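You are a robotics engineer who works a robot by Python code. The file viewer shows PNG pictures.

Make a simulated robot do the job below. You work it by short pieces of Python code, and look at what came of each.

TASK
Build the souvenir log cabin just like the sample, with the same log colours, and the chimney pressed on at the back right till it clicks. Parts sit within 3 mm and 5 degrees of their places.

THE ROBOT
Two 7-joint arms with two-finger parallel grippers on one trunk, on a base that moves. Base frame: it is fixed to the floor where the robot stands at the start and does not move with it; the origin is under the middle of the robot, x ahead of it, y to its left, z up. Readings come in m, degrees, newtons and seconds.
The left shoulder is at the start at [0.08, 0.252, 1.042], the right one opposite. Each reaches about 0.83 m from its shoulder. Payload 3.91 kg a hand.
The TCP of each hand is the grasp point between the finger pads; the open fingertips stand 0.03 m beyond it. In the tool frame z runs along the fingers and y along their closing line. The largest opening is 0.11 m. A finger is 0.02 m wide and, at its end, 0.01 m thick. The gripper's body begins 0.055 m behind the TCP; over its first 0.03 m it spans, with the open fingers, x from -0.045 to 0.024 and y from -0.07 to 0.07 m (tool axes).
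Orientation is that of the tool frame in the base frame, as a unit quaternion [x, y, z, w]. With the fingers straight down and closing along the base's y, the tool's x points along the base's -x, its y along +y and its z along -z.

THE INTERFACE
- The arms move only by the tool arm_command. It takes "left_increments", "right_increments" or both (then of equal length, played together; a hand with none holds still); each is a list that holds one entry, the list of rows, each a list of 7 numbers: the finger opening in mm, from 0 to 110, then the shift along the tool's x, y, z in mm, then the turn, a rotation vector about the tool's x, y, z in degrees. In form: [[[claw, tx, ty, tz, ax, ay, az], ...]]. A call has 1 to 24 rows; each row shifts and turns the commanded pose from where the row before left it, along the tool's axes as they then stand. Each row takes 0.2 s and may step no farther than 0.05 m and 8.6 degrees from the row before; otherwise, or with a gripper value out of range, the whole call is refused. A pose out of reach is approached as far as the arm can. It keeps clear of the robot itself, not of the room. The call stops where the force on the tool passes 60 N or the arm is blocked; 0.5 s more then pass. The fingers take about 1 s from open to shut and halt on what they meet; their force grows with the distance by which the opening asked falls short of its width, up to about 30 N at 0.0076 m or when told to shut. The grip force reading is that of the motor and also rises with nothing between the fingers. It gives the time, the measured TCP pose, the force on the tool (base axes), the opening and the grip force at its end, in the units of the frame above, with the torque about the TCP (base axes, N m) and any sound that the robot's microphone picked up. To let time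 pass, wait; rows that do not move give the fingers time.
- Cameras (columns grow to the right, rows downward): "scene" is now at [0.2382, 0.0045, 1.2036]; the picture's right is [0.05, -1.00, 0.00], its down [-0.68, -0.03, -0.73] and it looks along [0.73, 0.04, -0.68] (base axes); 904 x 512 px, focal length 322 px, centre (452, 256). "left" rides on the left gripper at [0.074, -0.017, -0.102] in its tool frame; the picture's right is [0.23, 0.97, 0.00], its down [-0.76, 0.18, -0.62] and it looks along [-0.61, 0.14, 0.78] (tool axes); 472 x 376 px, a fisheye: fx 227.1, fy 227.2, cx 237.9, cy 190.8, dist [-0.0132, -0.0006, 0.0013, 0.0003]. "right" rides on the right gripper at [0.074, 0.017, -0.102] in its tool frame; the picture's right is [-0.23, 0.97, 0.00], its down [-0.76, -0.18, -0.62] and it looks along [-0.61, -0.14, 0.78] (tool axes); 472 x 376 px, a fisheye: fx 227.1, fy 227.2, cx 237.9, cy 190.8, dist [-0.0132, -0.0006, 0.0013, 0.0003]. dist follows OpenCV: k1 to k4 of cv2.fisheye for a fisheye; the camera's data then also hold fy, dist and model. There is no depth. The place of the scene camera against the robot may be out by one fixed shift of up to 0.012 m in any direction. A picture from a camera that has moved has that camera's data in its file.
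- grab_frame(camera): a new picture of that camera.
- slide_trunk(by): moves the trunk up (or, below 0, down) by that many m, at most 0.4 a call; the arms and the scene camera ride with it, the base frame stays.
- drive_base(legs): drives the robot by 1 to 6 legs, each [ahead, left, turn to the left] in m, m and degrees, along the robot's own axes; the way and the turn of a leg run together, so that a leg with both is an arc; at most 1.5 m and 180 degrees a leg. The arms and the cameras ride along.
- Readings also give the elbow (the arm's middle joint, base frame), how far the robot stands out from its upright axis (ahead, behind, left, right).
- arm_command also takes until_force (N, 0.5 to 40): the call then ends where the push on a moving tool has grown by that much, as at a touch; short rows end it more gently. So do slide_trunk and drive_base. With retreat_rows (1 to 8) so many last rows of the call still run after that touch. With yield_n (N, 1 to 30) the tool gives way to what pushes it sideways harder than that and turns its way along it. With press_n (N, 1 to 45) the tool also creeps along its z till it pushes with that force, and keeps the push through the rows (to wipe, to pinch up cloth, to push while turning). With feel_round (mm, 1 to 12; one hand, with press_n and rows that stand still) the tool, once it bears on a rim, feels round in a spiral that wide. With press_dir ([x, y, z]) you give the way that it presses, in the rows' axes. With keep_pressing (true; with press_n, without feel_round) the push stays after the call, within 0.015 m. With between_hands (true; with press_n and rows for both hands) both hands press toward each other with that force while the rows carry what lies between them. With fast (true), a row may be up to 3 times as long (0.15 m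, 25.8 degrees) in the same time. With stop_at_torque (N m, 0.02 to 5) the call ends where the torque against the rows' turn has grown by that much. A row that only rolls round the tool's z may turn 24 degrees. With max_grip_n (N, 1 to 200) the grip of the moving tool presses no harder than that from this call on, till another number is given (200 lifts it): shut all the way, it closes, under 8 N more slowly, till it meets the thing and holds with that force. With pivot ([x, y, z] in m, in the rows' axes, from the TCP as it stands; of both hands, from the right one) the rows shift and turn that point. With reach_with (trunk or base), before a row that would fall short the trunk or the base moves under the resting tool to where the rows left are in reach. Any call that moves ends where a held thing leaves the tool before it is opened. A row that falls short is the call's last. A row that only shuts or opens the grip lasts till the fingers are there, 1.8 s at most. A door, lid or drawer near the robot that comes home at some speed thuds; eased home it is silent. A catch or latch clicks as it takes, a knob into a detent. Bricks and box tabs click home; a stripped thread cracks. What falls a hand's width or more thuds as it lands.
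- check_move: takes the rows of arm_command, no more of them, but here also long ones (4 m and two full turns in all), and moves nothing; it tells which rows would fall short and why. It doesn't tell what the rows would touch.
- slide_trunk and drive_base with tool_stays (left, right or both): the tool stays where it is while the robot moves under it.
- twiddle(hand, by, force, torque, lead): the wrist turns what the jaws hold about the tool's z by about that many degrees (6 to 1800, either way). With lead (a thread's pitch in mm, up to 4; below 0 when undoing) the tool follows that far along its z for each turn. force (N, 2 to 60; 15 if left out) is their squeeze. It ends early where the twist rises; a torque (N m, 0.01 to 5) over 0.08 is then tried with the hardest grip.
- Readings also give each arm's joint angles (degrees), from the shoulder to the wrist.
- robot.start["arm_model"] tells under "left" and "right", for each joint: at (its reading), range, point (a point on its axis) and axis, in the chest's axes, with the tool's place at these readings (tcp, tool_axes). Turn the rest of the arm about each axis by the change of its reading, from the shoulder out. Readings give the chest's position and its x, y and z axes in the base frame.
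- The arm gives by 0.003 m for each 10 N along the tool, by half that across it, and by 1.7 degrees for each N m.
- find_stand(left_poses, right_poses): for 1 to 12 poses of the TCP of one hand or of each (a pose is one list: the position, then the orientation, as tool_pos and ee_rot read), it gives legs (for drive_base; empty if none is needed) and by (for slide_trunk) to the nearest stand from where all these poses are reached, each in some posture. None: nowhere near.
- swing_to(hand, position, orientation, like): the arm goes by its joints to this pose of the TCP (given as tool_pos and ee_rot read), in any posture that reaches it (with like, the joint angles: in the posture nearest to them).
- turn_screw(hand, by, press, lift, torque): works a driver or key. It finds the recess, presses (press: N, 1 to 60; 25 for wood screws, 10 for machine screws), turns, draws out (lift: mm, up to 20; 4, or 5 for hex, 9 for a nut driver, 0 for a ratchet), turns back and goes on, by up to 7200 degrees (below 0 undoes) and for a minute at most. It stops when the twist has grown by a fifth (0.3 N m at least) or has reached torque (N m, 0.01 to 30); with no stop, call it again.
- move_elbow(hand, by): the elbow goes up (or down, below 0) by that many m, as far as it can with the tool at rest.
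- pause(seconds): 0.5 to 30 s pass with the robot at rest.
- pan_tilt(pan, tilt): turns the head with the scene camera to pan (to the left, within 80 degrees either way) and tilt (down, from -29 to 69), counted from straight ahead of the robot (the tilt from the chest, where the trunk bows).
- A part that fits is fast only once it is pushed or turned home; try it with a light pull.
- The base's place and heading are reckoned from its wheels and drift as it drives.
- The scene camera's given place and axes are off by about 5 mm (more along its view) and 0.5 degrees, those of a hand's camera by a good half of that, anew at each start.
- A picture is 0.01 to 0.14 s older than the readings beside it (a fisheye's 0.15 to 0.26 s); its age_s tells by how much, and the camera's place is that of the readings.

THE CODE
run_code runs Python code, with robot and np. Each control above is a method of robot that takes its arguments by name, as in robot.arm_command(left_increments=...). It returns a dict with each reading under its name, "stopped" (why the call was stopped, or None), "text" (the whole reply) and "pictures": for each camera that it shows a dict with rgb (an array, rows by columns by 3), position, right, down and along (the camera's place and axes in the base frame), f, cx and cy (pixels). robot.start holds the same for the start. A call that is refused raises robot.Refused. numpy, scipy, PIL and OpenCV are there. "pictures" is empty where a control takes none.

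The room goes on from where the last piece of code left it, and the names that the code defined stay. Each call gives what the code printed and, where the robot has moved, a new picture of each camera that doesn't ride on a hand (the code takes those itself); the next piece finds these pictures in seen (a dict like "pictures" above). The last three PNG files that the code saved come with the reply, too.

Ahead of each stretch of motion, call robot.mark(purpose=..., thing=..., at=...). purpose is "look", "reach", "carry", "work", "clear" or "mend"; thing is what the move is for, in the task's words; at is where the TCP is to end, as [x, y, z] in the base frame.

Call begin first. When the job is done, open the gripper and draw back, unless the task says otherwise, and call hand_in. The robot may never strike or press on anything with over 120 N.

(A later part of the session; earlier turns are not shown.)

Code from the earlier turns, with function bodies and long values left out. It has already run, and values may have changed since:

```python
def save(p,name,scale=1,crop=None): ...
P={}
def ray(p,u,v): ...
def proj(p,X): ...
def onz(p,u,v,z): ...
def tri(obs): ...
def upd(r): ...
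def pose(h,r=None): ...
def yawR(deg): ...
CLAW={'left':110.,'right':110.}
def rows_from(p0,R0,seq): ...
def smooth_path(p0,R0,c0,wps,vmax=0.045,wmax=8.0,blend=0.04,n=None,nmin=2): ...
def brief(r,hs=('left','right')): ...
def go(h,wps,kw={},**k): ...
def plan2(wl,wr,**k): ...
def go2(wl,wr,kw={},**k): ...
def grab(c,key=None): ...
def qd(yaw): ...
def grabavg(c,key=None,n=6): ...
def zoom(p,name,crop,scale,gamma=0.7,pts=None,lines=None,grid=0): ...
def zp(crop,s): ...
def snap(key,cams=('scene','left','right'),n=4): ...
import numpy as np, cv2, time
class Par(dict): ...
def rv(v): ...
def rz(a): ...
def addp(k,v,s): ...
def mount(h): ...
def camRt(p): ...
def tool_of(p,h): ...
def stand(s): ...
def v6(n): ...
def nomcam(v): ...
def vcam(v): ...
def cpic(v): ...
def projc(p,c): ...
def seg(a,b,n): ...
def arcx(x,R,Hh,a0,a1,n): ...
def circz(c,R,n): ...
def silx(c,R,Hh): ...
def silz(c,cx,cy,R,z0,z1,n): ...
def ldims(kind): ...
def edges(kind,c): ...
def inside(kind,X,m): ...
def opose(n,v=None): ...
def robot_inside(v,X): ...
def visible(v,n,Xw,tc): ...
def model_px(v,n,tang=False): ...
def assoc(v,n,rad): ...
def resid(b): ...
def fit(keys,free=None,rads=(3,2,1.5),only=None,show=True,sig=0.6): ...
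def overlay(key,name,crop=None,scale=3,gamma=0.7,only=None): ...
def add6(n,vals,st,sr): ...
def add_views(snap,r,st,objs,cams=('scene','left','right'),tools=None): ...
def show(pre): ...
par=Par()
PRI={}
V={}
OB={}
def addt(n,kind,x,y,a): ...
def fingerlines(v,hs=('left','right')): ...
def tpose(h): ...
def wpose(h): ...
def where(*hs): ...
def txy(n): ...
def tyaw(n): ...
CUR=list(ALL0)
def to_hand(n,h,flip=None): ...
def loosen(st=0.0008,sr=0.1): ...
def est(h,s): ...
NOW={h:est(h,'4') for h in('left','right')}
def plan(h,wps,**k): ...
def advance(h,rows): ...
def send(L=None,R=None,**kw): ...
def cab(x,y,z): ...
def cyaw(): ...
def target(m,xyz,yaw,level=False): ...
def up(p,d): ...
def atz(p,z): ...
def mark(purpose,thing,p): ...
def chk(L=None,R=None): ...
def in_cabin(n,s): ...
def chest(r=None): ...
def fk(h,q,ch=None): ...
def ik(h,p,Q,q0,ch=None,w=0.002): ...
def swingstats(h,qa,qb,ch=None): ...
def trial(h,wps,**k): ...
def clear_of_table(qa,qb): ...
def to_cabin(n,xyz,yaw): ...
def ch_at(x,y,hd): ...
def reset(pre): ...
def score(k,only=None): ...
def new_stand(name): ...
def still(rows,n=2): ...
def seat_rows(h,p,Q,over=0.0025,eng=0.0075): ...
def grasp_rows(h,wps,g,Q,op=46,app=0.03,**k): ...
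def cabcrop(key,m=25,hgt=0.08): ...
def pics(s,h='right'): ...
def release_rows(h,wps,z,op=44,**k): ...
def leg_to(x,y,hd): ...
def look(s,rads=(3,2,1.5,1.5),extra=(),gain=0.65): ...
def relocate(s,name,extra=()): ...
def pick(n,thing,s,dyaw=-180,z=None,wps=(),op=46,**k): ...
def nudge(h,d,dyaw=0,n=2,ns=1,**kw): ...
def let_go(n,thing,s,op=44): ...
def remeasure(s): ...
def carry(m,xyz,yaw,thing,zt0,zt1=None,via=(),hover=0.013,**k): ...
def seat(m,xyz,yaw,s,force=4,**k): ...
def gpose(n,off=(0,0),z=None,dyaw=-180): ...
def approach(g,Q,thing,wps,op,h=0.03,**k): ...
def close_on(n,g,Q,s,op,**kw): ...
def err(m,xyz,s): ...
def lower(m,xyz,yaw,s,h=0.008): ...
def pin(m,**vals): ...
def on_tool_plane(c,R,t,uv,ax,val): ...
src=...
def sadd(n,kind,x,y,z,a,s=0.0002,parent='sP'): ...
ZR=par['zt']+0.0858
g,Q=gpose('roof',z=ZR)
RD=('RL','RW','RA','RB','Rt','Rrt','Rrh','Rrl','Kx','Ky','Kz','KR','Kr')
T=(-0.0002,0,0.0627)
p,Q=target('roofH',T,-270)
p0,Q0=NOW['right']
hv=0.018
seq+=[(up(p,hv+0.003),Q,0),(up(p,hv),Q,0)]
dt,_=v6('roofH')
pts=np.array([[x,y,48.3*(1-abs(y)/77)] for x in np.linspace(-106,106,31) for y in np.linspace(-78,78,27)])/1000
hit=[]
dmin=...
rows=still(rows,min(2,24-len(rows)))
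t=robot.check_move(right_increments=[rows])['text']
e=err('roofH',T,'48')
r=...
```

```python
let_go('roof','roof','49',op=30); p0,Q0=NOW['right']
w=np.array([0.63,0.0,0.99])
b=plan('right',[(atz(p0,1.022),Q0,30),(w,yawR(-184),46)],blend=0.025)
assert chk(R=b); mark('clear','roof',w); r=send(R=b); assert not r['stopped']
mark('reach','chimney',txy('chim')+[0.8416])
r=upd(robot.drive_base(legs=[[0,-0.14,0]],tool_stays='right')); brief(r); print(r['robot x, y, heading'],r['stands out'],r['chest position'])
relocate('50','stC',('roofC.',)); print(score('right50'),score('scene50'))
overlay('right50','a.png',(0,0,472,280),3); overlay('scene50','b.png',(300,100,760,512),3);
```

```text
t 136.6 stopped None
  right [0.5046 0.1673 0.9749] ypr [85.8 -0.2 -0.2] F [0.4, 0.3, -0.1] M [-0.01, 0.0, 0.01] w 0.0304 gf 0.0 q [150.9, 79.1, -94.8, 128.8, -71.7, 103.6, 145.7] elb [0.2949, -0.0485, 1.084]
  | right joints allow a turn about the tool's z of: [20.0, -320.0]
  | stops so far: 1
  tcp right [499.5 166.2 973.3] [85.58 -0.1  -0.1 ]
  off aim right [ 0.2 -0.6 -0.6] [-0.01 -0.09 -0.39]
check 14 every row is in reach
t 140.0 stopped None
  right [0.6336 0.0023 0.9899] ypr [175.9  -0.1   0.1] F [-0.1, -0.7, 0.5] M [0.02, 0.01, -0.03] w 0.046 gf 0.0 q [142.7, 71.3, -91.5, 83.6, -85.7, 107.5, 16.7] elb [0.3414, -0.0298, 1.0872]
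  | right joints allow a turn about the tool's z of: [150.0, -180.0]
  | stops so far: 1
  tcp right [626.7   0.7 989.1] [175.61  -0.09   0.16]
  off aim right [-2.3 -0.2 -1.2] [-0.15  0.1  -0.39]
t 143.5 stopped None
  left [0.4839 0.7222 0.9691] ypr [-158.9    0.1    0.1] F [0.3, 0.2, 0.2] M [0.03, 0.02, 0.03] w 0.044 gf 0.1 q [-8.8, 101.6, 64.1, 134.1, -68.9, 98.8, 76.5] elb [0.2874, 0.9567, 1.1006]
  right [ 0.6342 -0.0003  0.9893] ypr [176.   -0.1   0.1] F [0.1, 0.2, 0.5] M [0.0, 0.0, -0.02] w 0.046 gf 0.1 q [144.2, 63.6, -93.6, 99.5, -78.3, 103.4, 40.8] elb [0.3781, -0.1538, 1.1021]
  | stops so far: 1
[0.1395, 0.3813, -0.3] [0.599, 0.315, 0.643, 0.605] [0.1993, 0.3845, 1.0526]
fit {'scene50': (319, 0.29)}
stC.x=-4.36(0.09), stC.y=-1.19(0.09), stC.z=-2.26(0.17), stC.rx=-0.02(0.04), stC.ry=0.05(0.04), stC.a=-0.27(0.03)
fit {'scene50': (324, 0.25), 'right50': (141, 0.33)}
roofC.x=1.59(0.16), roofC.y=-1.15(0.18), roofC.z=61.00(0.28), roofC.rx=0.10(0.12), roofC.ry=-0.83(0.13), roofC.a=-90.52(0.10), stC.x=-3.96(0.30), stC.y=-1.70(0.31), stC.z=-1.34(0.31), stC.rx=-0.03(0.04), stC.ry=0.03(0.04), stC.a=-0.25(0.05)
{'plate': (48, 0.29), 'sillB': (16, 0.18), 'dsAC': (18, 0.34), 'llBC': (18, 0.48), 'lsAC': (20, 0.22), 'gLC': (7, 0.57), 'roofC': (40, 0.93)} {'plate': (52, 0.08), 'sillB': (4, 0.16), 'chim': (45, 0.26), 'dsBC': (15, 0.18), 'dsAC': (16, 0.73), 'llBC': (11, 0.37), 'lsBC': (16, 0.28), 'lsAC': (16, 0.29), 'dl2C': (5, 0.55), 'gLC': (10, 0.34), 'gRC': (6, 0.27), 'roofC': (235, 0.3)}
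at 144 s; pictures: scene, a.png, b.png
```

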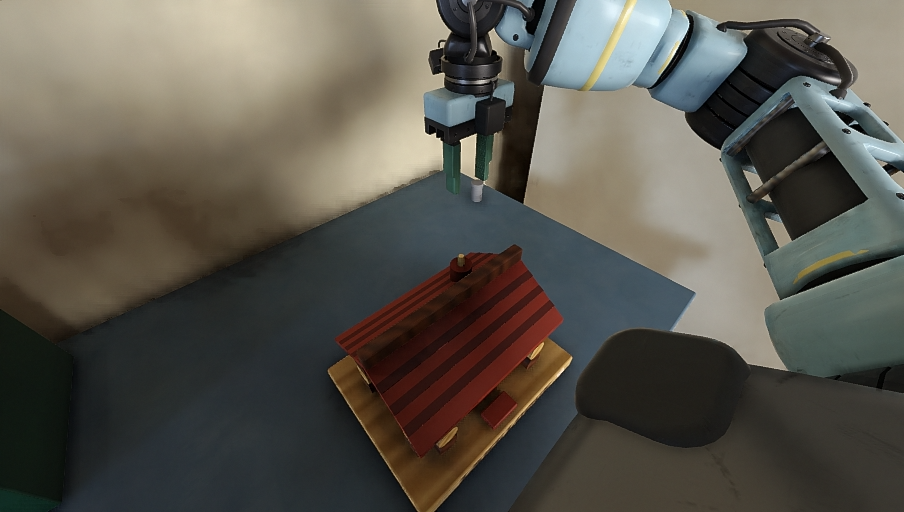

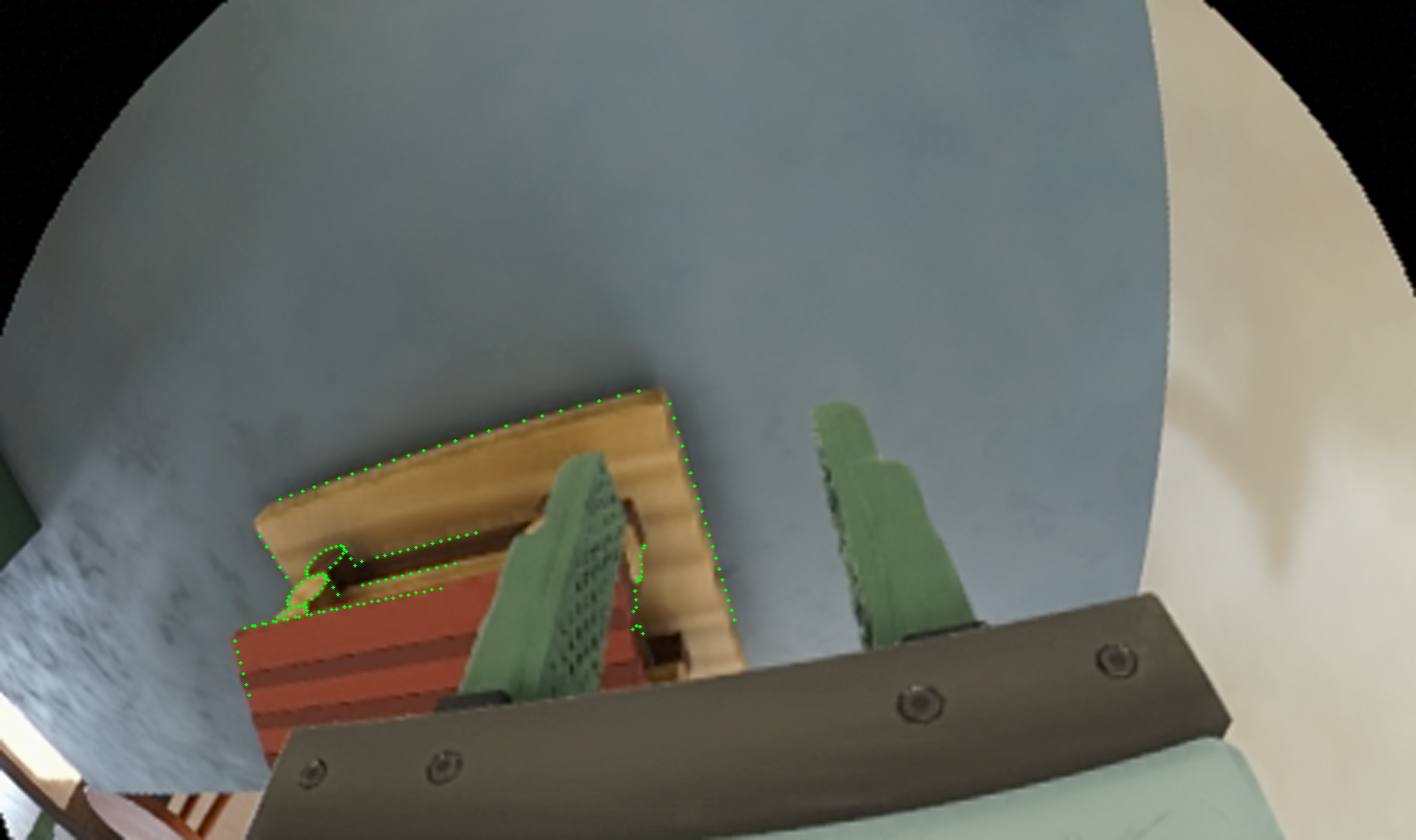

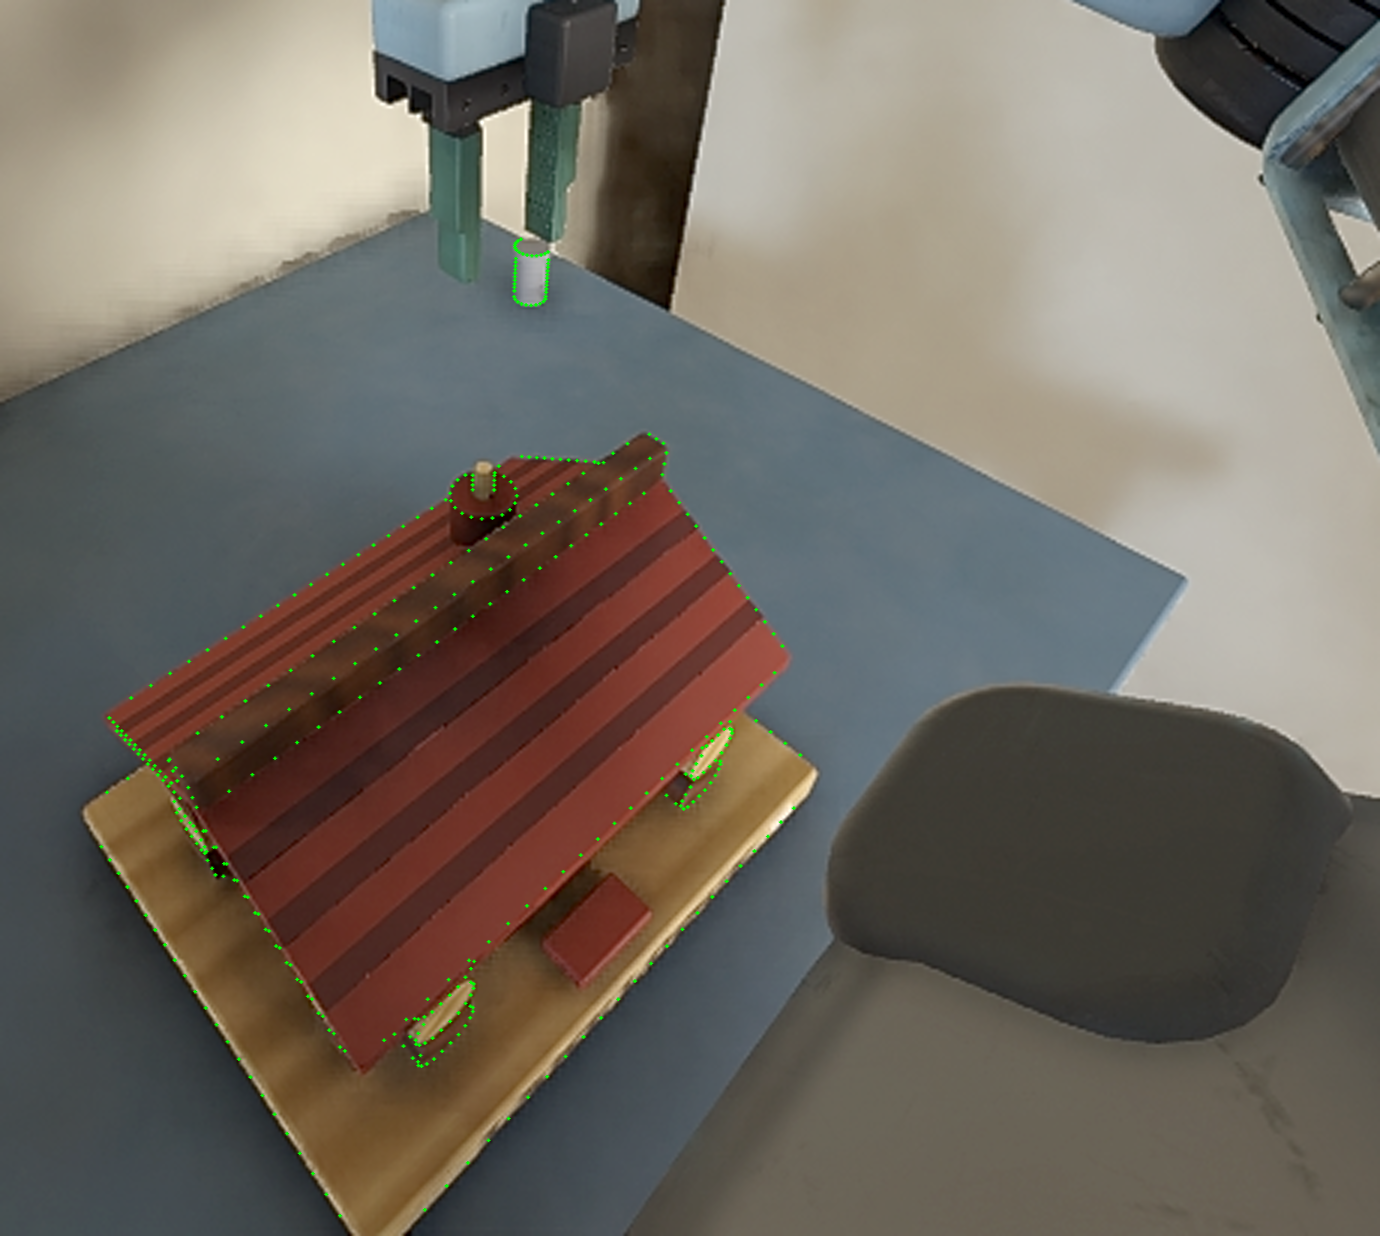

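```python
src=src.replace("n=np.array([A-B,Wd]); n=n/np.linalg.norm(n)*t","n=np.array([0,B])")
src=src.replace("""E.append(seg([-rl,s*rt,rh],[rl,s*rt,rh],24)); E.append(seg([s*rl,-rt,rh],[s*rl,rt,rh],3))""",
"""rb=par['Rrb']; d=np.array([s*c[1]-rt+rb,c[2]-rh+rb]); d=d/np.linalg.norm(d); e_,z_=(s*(rt-rb+rb*d[1]),rh-rb-rb*d[0]) if d[0]<0 else (0,rh-0.008)
            E.append(seg([-rl,e_,z_],[rl,e_,z_],24))""")
src=src.replace("                E.append(seg([e*rl,s*rt,zb],[e*rl,s*rt,rh],3))\n","")
src=src.replace("((y-par['RW'])-sl*(z-par['RB'])<m)&(z<top+m)&(z>top-par['Rt']*1.15-m)","(y<par['RW']+m)&(z<top+m)&(z>top-par['RB']-m)")
src=src.replace("o|=(x<par['Rrl']+m)&(y<par['Rrt']+m)&(z<par['Rrh']+m)&(z>top-.002)","rb=par['Rrb']; o|=(x<par['Rrl']+m)&(np.hypot(np.maximum(y-par['Rrt']+rb,0),np.maximum(z-par['Rrh']+rb,0))<rb+m)&(z>top-.002)")
src=src.replace("np.arange(0.03,0.16,0.0025)","np.arange(0.03,0.2,0.0025)")
exec(src); addp('Rrb',0.002,0.0005); addp('Rrt',0.007,0.0002); addp('Rrl',0.105,0.0005); RD=RD+('Rrb',)
ks=['scene5','scene17','scene12','scene0','right39','right28','right26','right31','right45','right46','scene45','scene47','scene49','right49']
fit(ks,rads=(2,2,1.5,1.5),only=['roof','roofH'],free=lambda k:k in RD or k.startswith(('roof.','roofH.','v_right45.','v_right47.','v_right49.')))
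show(lambda k:k in RD or k.startswith(('roof.','roofH.'))); in_cabin('roofH','49')
reset(('roofC.',))
fit(['scene50','right50'],rads=(2,1.5,1.5),free=lambda k:k.startswith(('roofC.','stC.','v_scene50.','v_right50.'))); show(('roofC.','stC.')); NOW['right']=est('right','50'); print(score('right50'),score('scene50'))
overlay('right46','a.png',(20,0,452,260),3); overlay('scene50','b.png',(310,220,600,512),4);
```

```text
fit {'scene5': (161, 0.13), 'scene17': (170, 0.13), 'scene12': (131, 0.14), 'scene0': (132, 0.19), 'right39': (184, 0.17), 'right28': (129, 0.33), 'right26': (47, 0.49), 'right31': (56, 0.11), 'right45': (111, 0.39), 'right46': (94, 0.15), 'scene45': (107, 0.17), 'scene47': (112, 0.14), 'scene49': (91, 0.11), 'right49': (93, 0.18)}
RL=105.15(0.05), RW=77.11(0.04), RA=56.05(0.13), RB=7.15(0.07), Rt=5.00(0.50), Rrt=6.45(0.06), Rrh=69.93(0.24), Rrl=105.00(0.50), Kx=45.20(0.09), Ky=34.00(0.08), Kz=54.19(0.15), KR=12.94(0.06), Kr=4.10(0.06), roof.x=583.39(0.04), roof.y=452.73(0.05), roof.a=88.01(0.03), roofH.x=0.06(0.10), roofH.y=0.38(0.04), roofH.z=85.44(0.16), roofH.rx=-0.10(0.06), roofH.ry=-0.02(0.08), roofH.a=-0.03(0.03), Rrb=1.79(0.42)
   roofH in cabin [-0.21  0.18 63.21] [-89.89   0.15  -0.06]
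fit {'scene50': (271, 0.2), 'right50': (126, 0.23)}
roofC.x=0.27(0.15), roofC.y=-0.17(0.18), roofC.z=63.35(0.28), roofC.rx=-0.18(0.13), roofC.ry=0.12(0.13), roofC.a=-89.86(0.09), stC.x=-3.96(0.30), stC.y=-1.64(0.31), stC.z=-1.19(0.31), stC.rx=-0.03(0.04), stC.ry=0.03(0.05), stC.a=-0.25(0.05)
{'plate': (48, 0.22), 'sillB': (16, 0.15), 'dsAC': (19, 0.23), 'llBC': (18, 0.6), 'lsAC': (20, 0.21), 'dl2C': (4, 1.74), 'gLC': (5, 0.74), 'roofC': (27, 0.25)} {'plate': (52, 0.15), 'sillB': (4, 0.16), 'chim': (45, 0.26), 'dsBC': (15, 0.11), 'dsAC': (16, 0.62), 'llBC': (11, 0.37), 'lsBC': (15, 0.22), 'lsAC': (14, 0.19), 'dl2C': (7, 0.55), 'roofC': (222, 0.22)}
at 144 s; pictures: a.png, b.png
```

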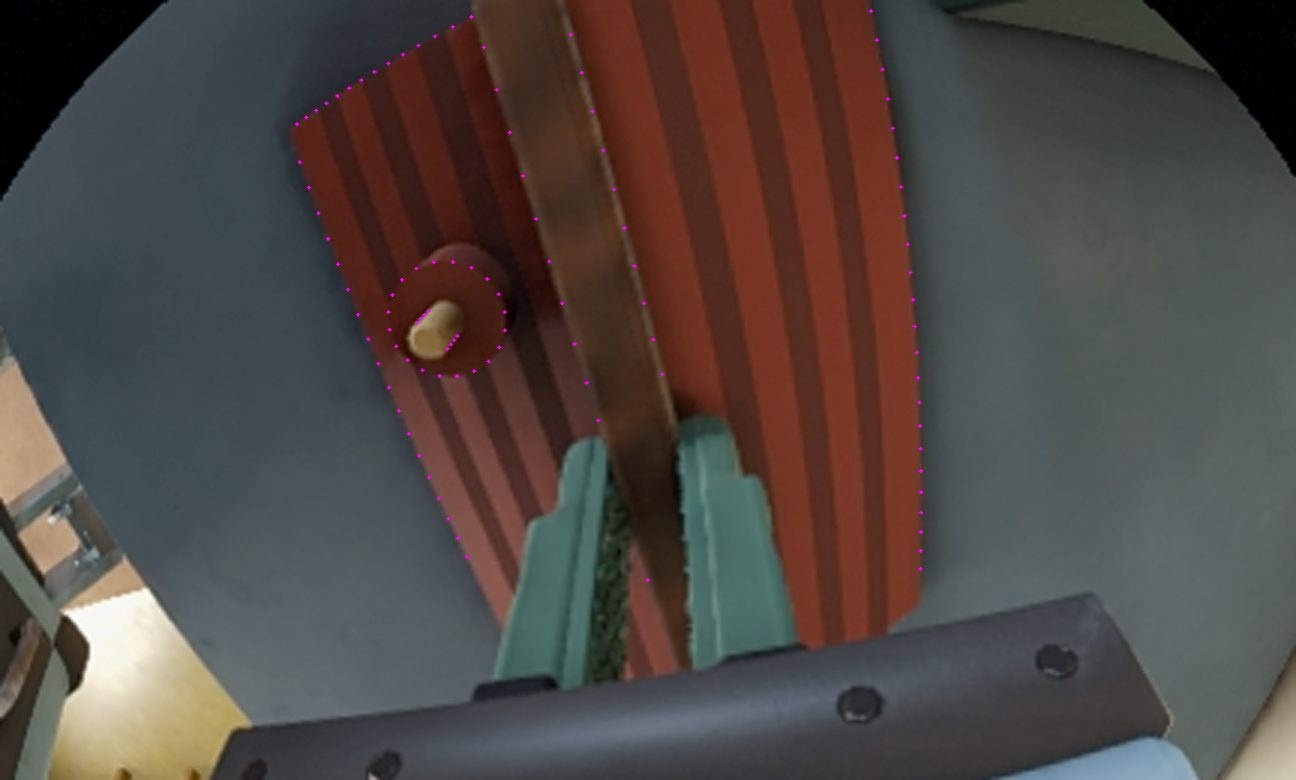

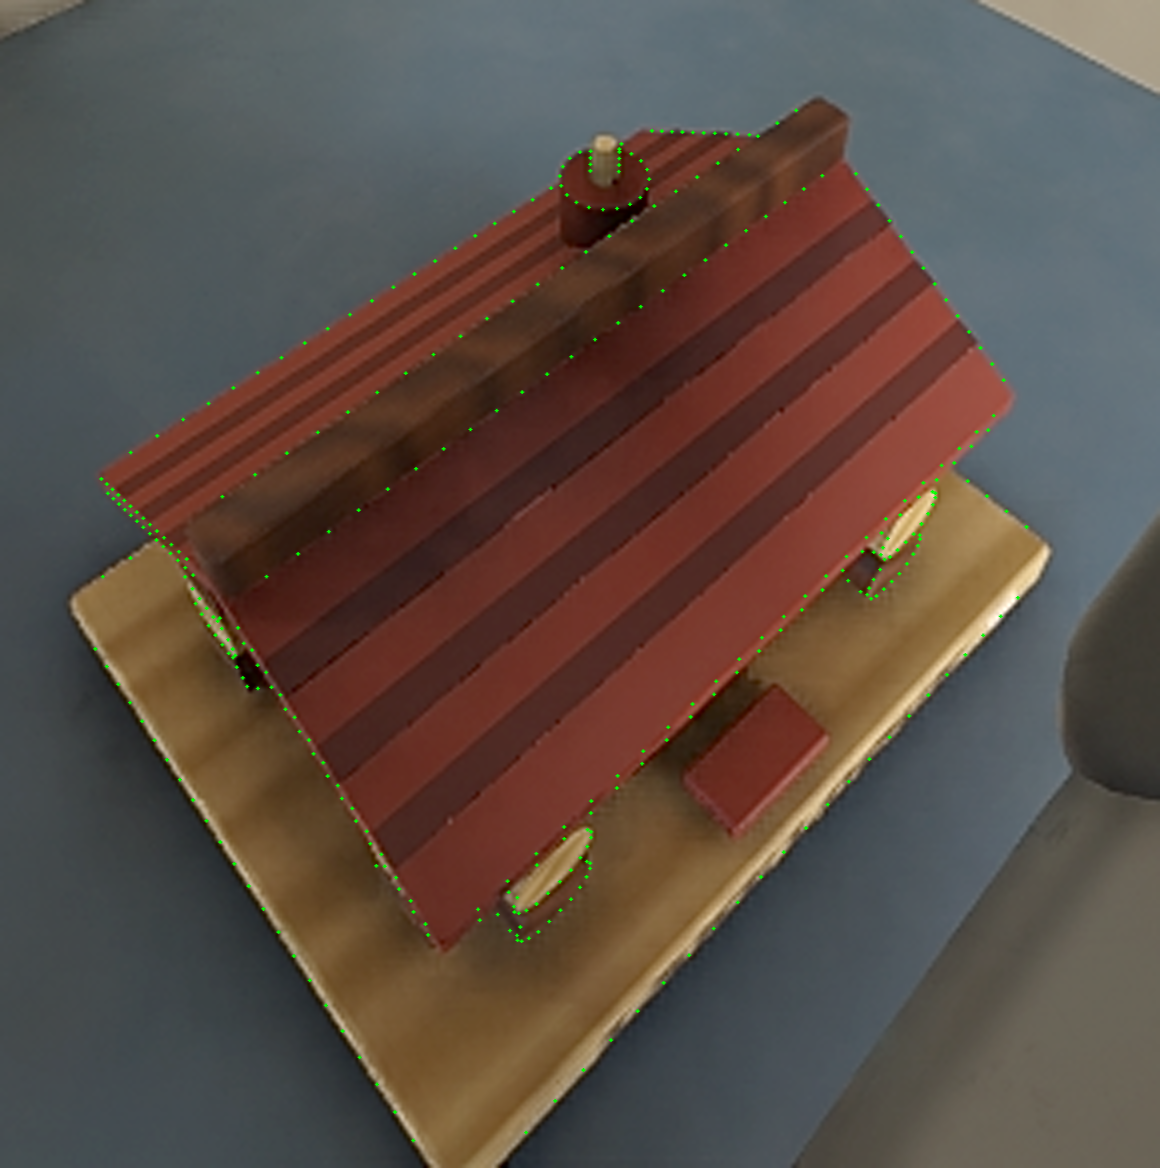

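```python
for k in('x','y','z','rx','ry','a'): PRI['roofC.'+k]=(par['roofC.'+k],0.0005 if k in 'xyz' else np.radians(0.3))
ZC=par['zt']+0.045; g=np.array(txy('chim')+[ZC]); Q=yawR(-184)
r=approach(g,Q,'chimney',[(atz(g,0.925),Q,48)],48,h=0.036)
look('51',extra=('chim.',))
CD=('CR','CR2','CH')
fit(['right51','right3','scene0','scene9','scene14','scene50'],rads=(1.5,1.5),only=['chim'],free=lambda k:k in CD or k.startswith(('chim.','v_right51.'))); show(lambda k:k in CD or k.startswith(('chim.','v_right51.')))
overlay('right51','a.png',(160,90,320,240),7); zoom(P['right51'],'b.png',(160,90,320,240),7,grid=10);
```

```text
check 11 every row is in reach
t 145.9 stopped None
  right [ 0.7554 -0.1714  0.8789] ypr [176.4   0.1   0.1] F [-0.2, 0.2, -0.1] M [0.0, 0.01, 0.0] w 0.046 gf 0.0 q [128.1, 48.9, -94.5, 41.7, -87.3, 91.6, -3.9] elb [0.4543, -0.1026, 1.06]
  | right joints allow a turn about the tool's z of: [170.0, -160.0]
  | stops so far: 1
  tcp right [ 749.8 -173.4  878.2] [176.17  -0.08   0.14]
  off aim right [ 0.  -1.2 -0.6] [-0.13  0.09  0.17]
fit {'scene51': (266, 0.18), 'right51': (38, 0.25)}
  seen right [ 749.8 -173.3  878.1] [176.17  -0.08   0.13] vs aim [-0.1 -0.7 -0.5] [-0.13  0.09  0.17]
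chim.x=750.09(0.33), chim.y=-172.92(0.32), chim.a=0.00(11.46)
fit {'right51': (39, 0.25), 'right3': (38, 0.13), 'scene9': (34, 0.2), 'scene14': (32, 0.4), 'scene50': (26, 0.3)}
CR=11.97(0.09), CR2=13.41(0.12), CH=42.95(0.25), chim.x=750.01(0.16), chim.y=-172.85(0.19), chim.a=0.00(11.46), v_right51.x=-0.06(0.23), v_right51.y=0.15(0.21), v_right51.z=-0.03(0.29), v_right51.rx=0.01(0.04), v_right51.ry=0.00(0.04), v_right51.a=-0.00(0.04)
at 146 s; pictures: scene, a.png, b.png
```

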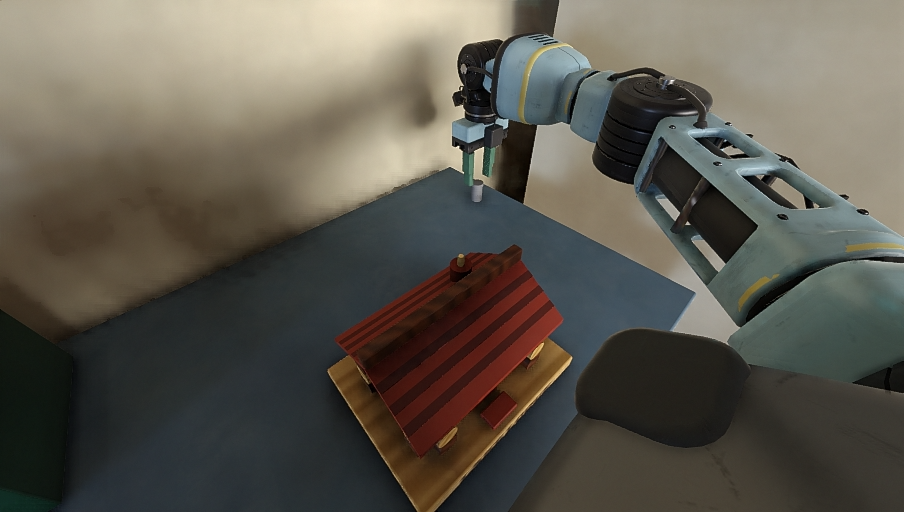

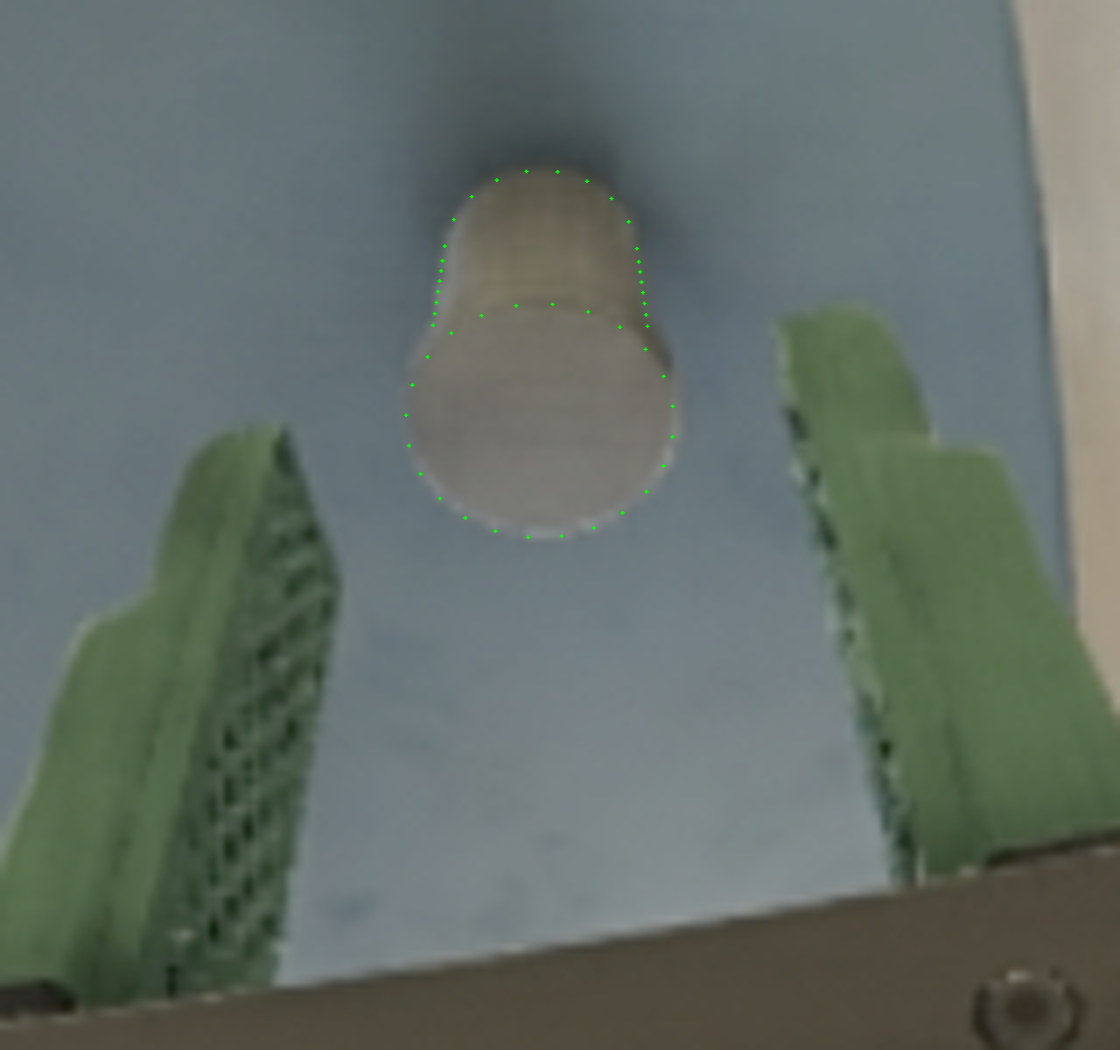

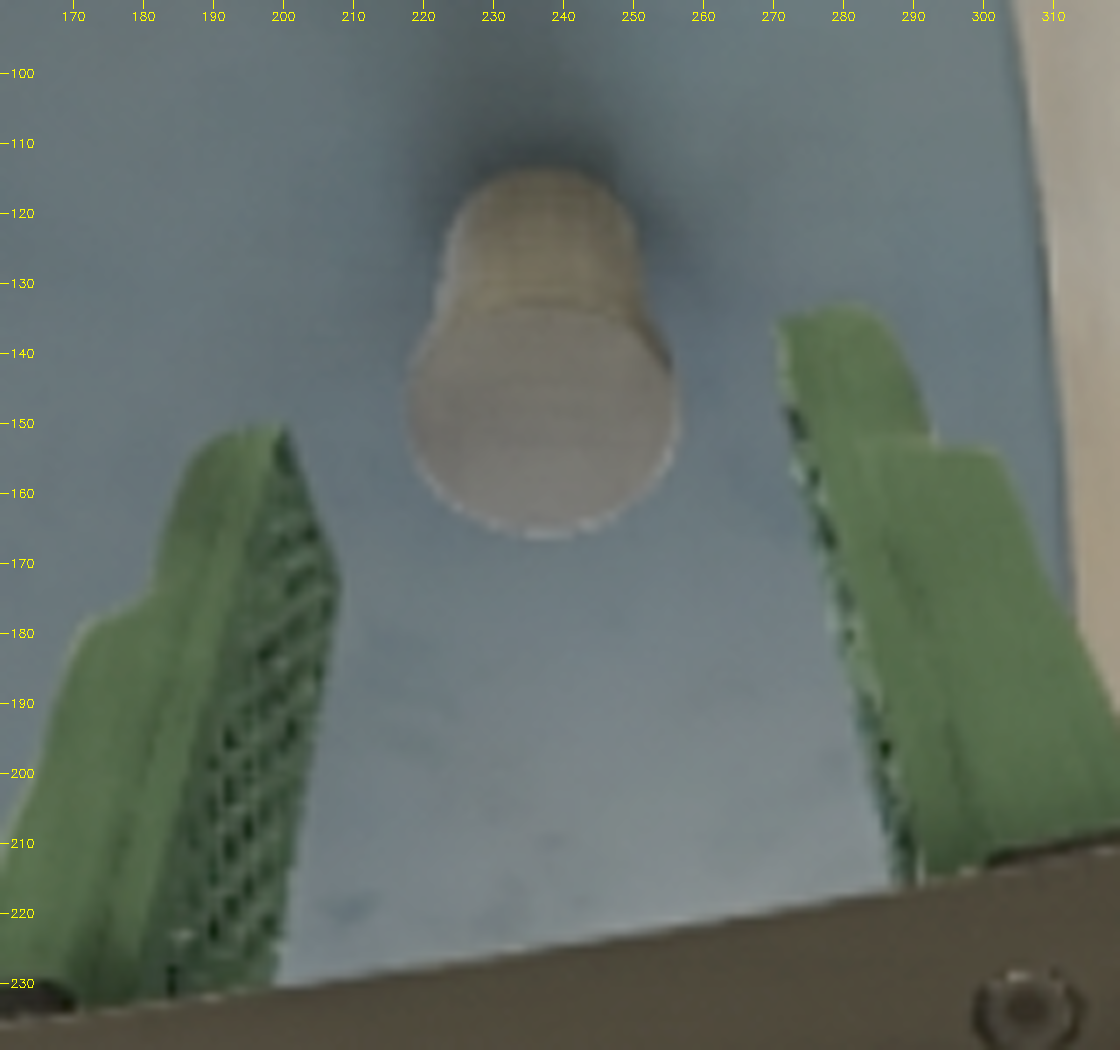

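```python
import inspect
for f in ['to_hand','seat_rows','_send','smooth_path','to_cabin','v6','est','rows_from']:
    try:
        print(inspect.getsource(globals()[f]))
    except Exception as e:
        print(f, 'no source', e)
print(OB['chim']); show(('chim.',)); print(NOW['right'][0],CLAW, ZC, txy('chim'))
print({k:round(v*1000,2) for k,v in par.items() if k.startswith(('K','C'))})
overlay('right51','a.png',(20,0,452,376),3)
```

```text
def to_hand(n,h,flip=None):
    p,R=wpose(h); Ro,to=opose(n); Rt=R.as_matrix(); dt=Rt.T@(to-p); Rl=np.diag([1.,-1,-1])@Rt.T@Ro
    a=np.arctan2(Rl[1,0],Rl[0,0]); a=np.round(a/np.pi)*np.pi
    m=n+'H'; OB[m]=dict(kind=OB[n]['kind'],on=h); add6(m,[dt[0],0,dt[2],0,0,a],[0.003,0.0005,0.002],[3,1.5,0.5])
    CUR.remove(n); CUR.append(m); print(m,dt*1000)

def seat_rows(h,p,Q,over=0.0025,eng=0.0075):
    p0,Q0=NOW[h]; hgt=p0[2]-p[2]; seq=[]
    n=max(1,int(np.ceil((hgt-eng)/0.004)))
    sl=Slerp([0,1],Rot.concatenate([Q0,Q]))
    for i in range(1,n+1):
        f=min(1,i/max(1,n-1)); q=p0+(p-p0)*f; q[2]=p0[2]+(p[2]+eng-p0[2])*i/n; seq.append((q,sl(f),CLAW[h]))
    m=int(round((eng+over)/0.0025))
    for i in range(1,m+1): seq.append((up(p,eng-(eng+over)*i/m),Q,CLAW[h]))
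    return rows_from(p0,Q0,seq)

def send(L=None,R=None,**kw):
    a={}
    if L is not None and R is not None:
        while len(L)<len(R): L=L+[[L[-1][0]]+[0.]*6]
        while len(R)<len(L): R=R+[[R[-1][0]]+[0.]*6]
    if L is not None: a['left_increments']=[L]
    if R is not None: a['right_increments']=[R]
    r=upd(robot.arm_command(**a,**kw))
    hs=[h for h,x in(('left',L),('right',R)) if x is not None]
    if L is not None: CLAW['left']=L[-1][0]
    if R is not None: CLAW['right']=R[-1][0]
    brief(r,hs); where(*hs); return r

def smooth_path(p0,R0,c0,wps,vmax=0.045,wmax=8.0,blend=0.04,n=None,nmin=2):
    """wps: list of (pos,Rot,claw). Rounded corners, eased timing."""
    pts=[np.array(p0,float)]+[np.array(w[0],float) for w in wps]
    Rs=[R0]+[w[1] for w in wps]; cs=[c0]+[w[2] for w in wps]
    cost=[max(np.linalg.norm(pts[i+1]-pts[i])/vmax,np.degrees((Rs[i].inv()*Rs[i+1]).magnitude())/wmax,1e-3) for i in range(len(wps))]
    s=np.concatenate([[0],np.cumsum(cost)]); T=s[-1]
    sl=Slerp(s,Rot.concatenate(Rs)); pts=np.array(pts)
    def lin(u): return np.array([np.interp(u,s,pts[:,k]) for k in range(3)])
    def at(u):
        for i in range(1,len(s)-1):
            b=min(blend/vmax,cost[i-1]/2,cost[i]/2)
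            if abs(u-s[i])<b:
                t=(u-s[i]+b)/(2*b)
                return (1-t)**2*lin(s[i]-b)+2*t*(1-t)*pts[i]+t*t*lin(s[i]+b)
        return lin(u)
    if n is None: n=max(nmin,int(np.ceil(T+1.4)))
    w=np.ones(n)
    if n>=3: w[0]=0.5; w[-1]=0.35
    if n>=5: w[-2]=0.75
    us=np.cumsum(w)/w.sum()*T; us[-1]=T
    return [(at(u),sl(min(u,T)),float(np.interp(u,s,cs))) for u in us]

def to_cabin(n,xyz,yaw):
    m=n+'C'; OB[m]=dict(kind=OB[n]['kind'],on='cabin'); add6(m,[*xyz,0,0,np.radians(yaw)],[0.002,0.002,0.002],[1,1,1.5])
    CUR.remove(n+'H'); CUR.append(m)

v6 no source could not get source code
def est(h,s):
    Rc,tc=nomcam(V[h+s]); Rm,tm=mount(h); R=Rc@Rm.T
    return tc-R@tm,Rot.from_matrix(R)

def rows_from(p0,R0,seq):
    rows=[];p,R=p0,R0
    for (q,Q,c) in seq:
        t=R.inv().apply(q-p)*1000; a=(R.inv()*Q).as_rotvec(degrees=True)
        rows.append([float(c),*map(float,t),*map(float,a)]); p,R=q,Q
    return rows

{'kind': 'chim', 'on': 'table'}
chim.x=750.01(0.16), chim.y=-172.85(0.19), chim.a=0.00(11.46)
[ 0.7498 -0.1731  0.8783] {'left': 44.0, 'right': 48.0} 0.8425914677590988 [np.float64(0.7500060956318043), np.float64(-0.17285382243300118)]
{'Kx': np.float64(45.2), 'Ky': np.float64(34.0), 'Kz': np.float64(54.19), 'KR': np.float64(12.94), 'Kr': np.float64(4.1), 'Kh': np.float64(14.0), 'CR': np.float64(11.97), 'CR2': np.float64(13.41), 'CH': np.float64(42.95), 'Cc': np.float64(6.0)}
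at 146 s; pictures: a.png
```

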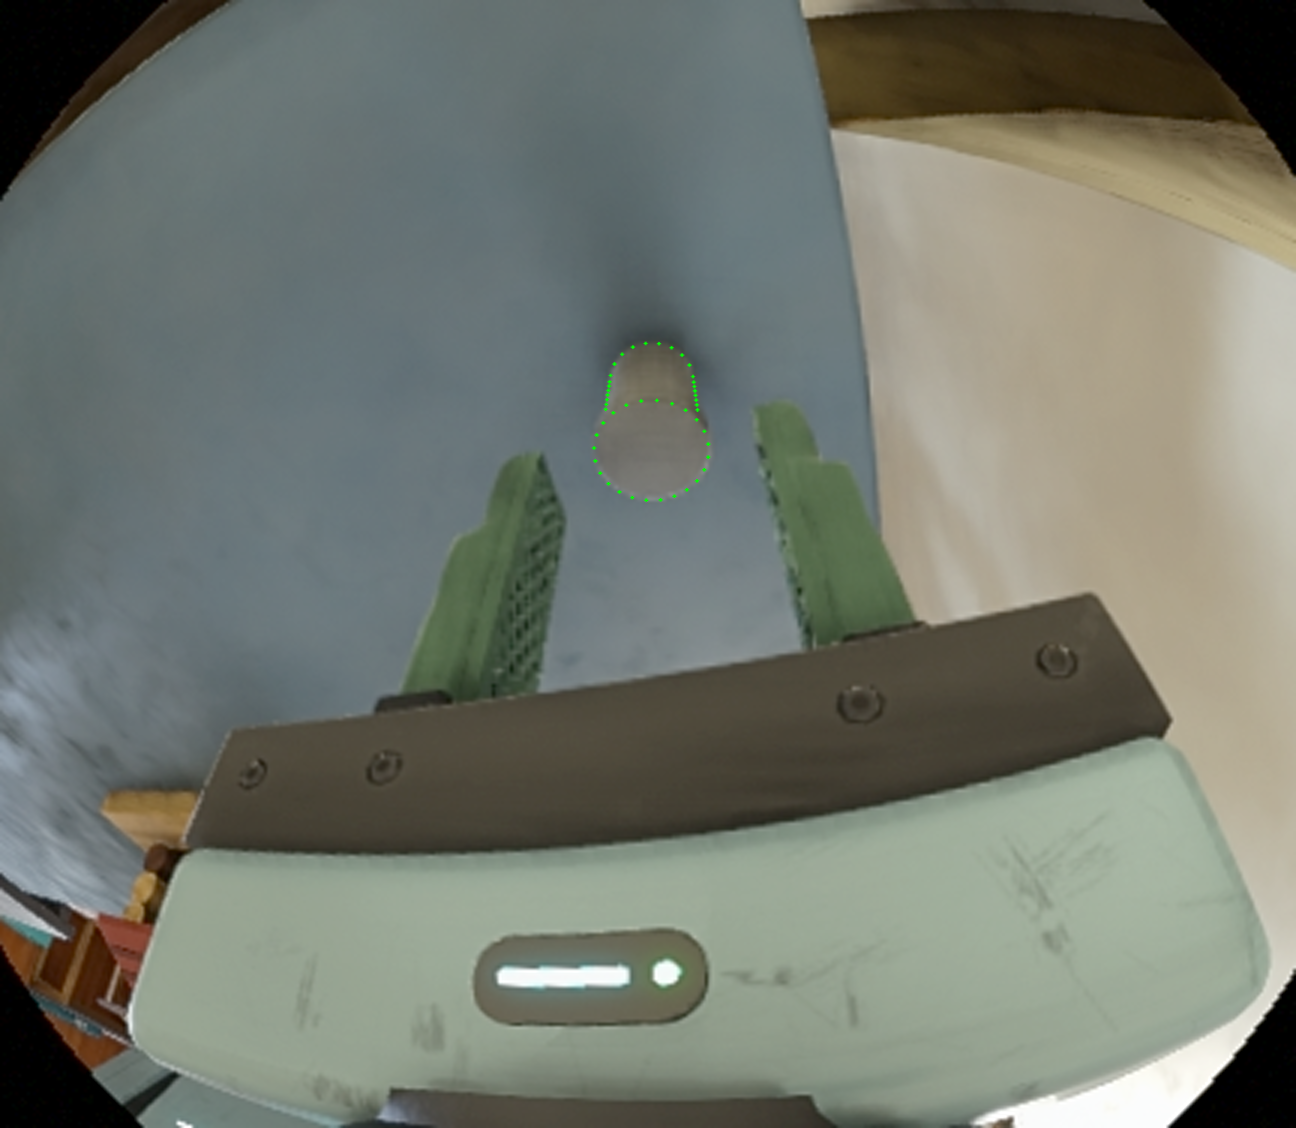

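```python
Q=yawR(-184); g=np.array(txy('chim')+[ZC])
r=close_on('chim',g,Q,'52',40)
overlay('right52','a.png',(120,60,330,230),6)
```

```text
t 147.8 stopped None
  right [ 0.7552 -0.1694  0.8419] ypr [176.1  -0.   -0.1] F [-0.5, 0.5, 0.6] M [-0.02, -0.02, -0.04] w 0.0263 gf 30.3 q [123.9, 49.3, -94.1, 42.3, -86.8, 87.6, -3.2] elb [0.4507, -0.103, 1.041]
  | right joints allow a turn about the tool's z of: [170.0, -160.0]
  | stops so far: 1
  tcp right [ 748.2 -171.8  840.6] [175.82   0.12  -0.1 ]
  off aim right [-1.   0.9 -1.9] [ 0.1  -0.12 -0.18]
chimH [ 1.7454  1.0325 42.9984]
fit {'scene52': (255, 0.18), 'right52': (20, 0.34)}
  seen right [ 748.4 -171.7  840.6] [175.82   0.12  -0.11] vs aim [-1.6  1.2 -2. ] [ 0.1  -0.13 -0.18]
chimH.x=0.95(0.50), chimH.y=0.51(0.32), chimH.z=43.45(0.59), chimH.rx=-0.17(0.69), chimH.ry=0.06(0.62), chimH.a=-0.00(0.50)
{'chimH': (27, 0.36)}
at 148 s; pictures: scene, c.png, a.png
```

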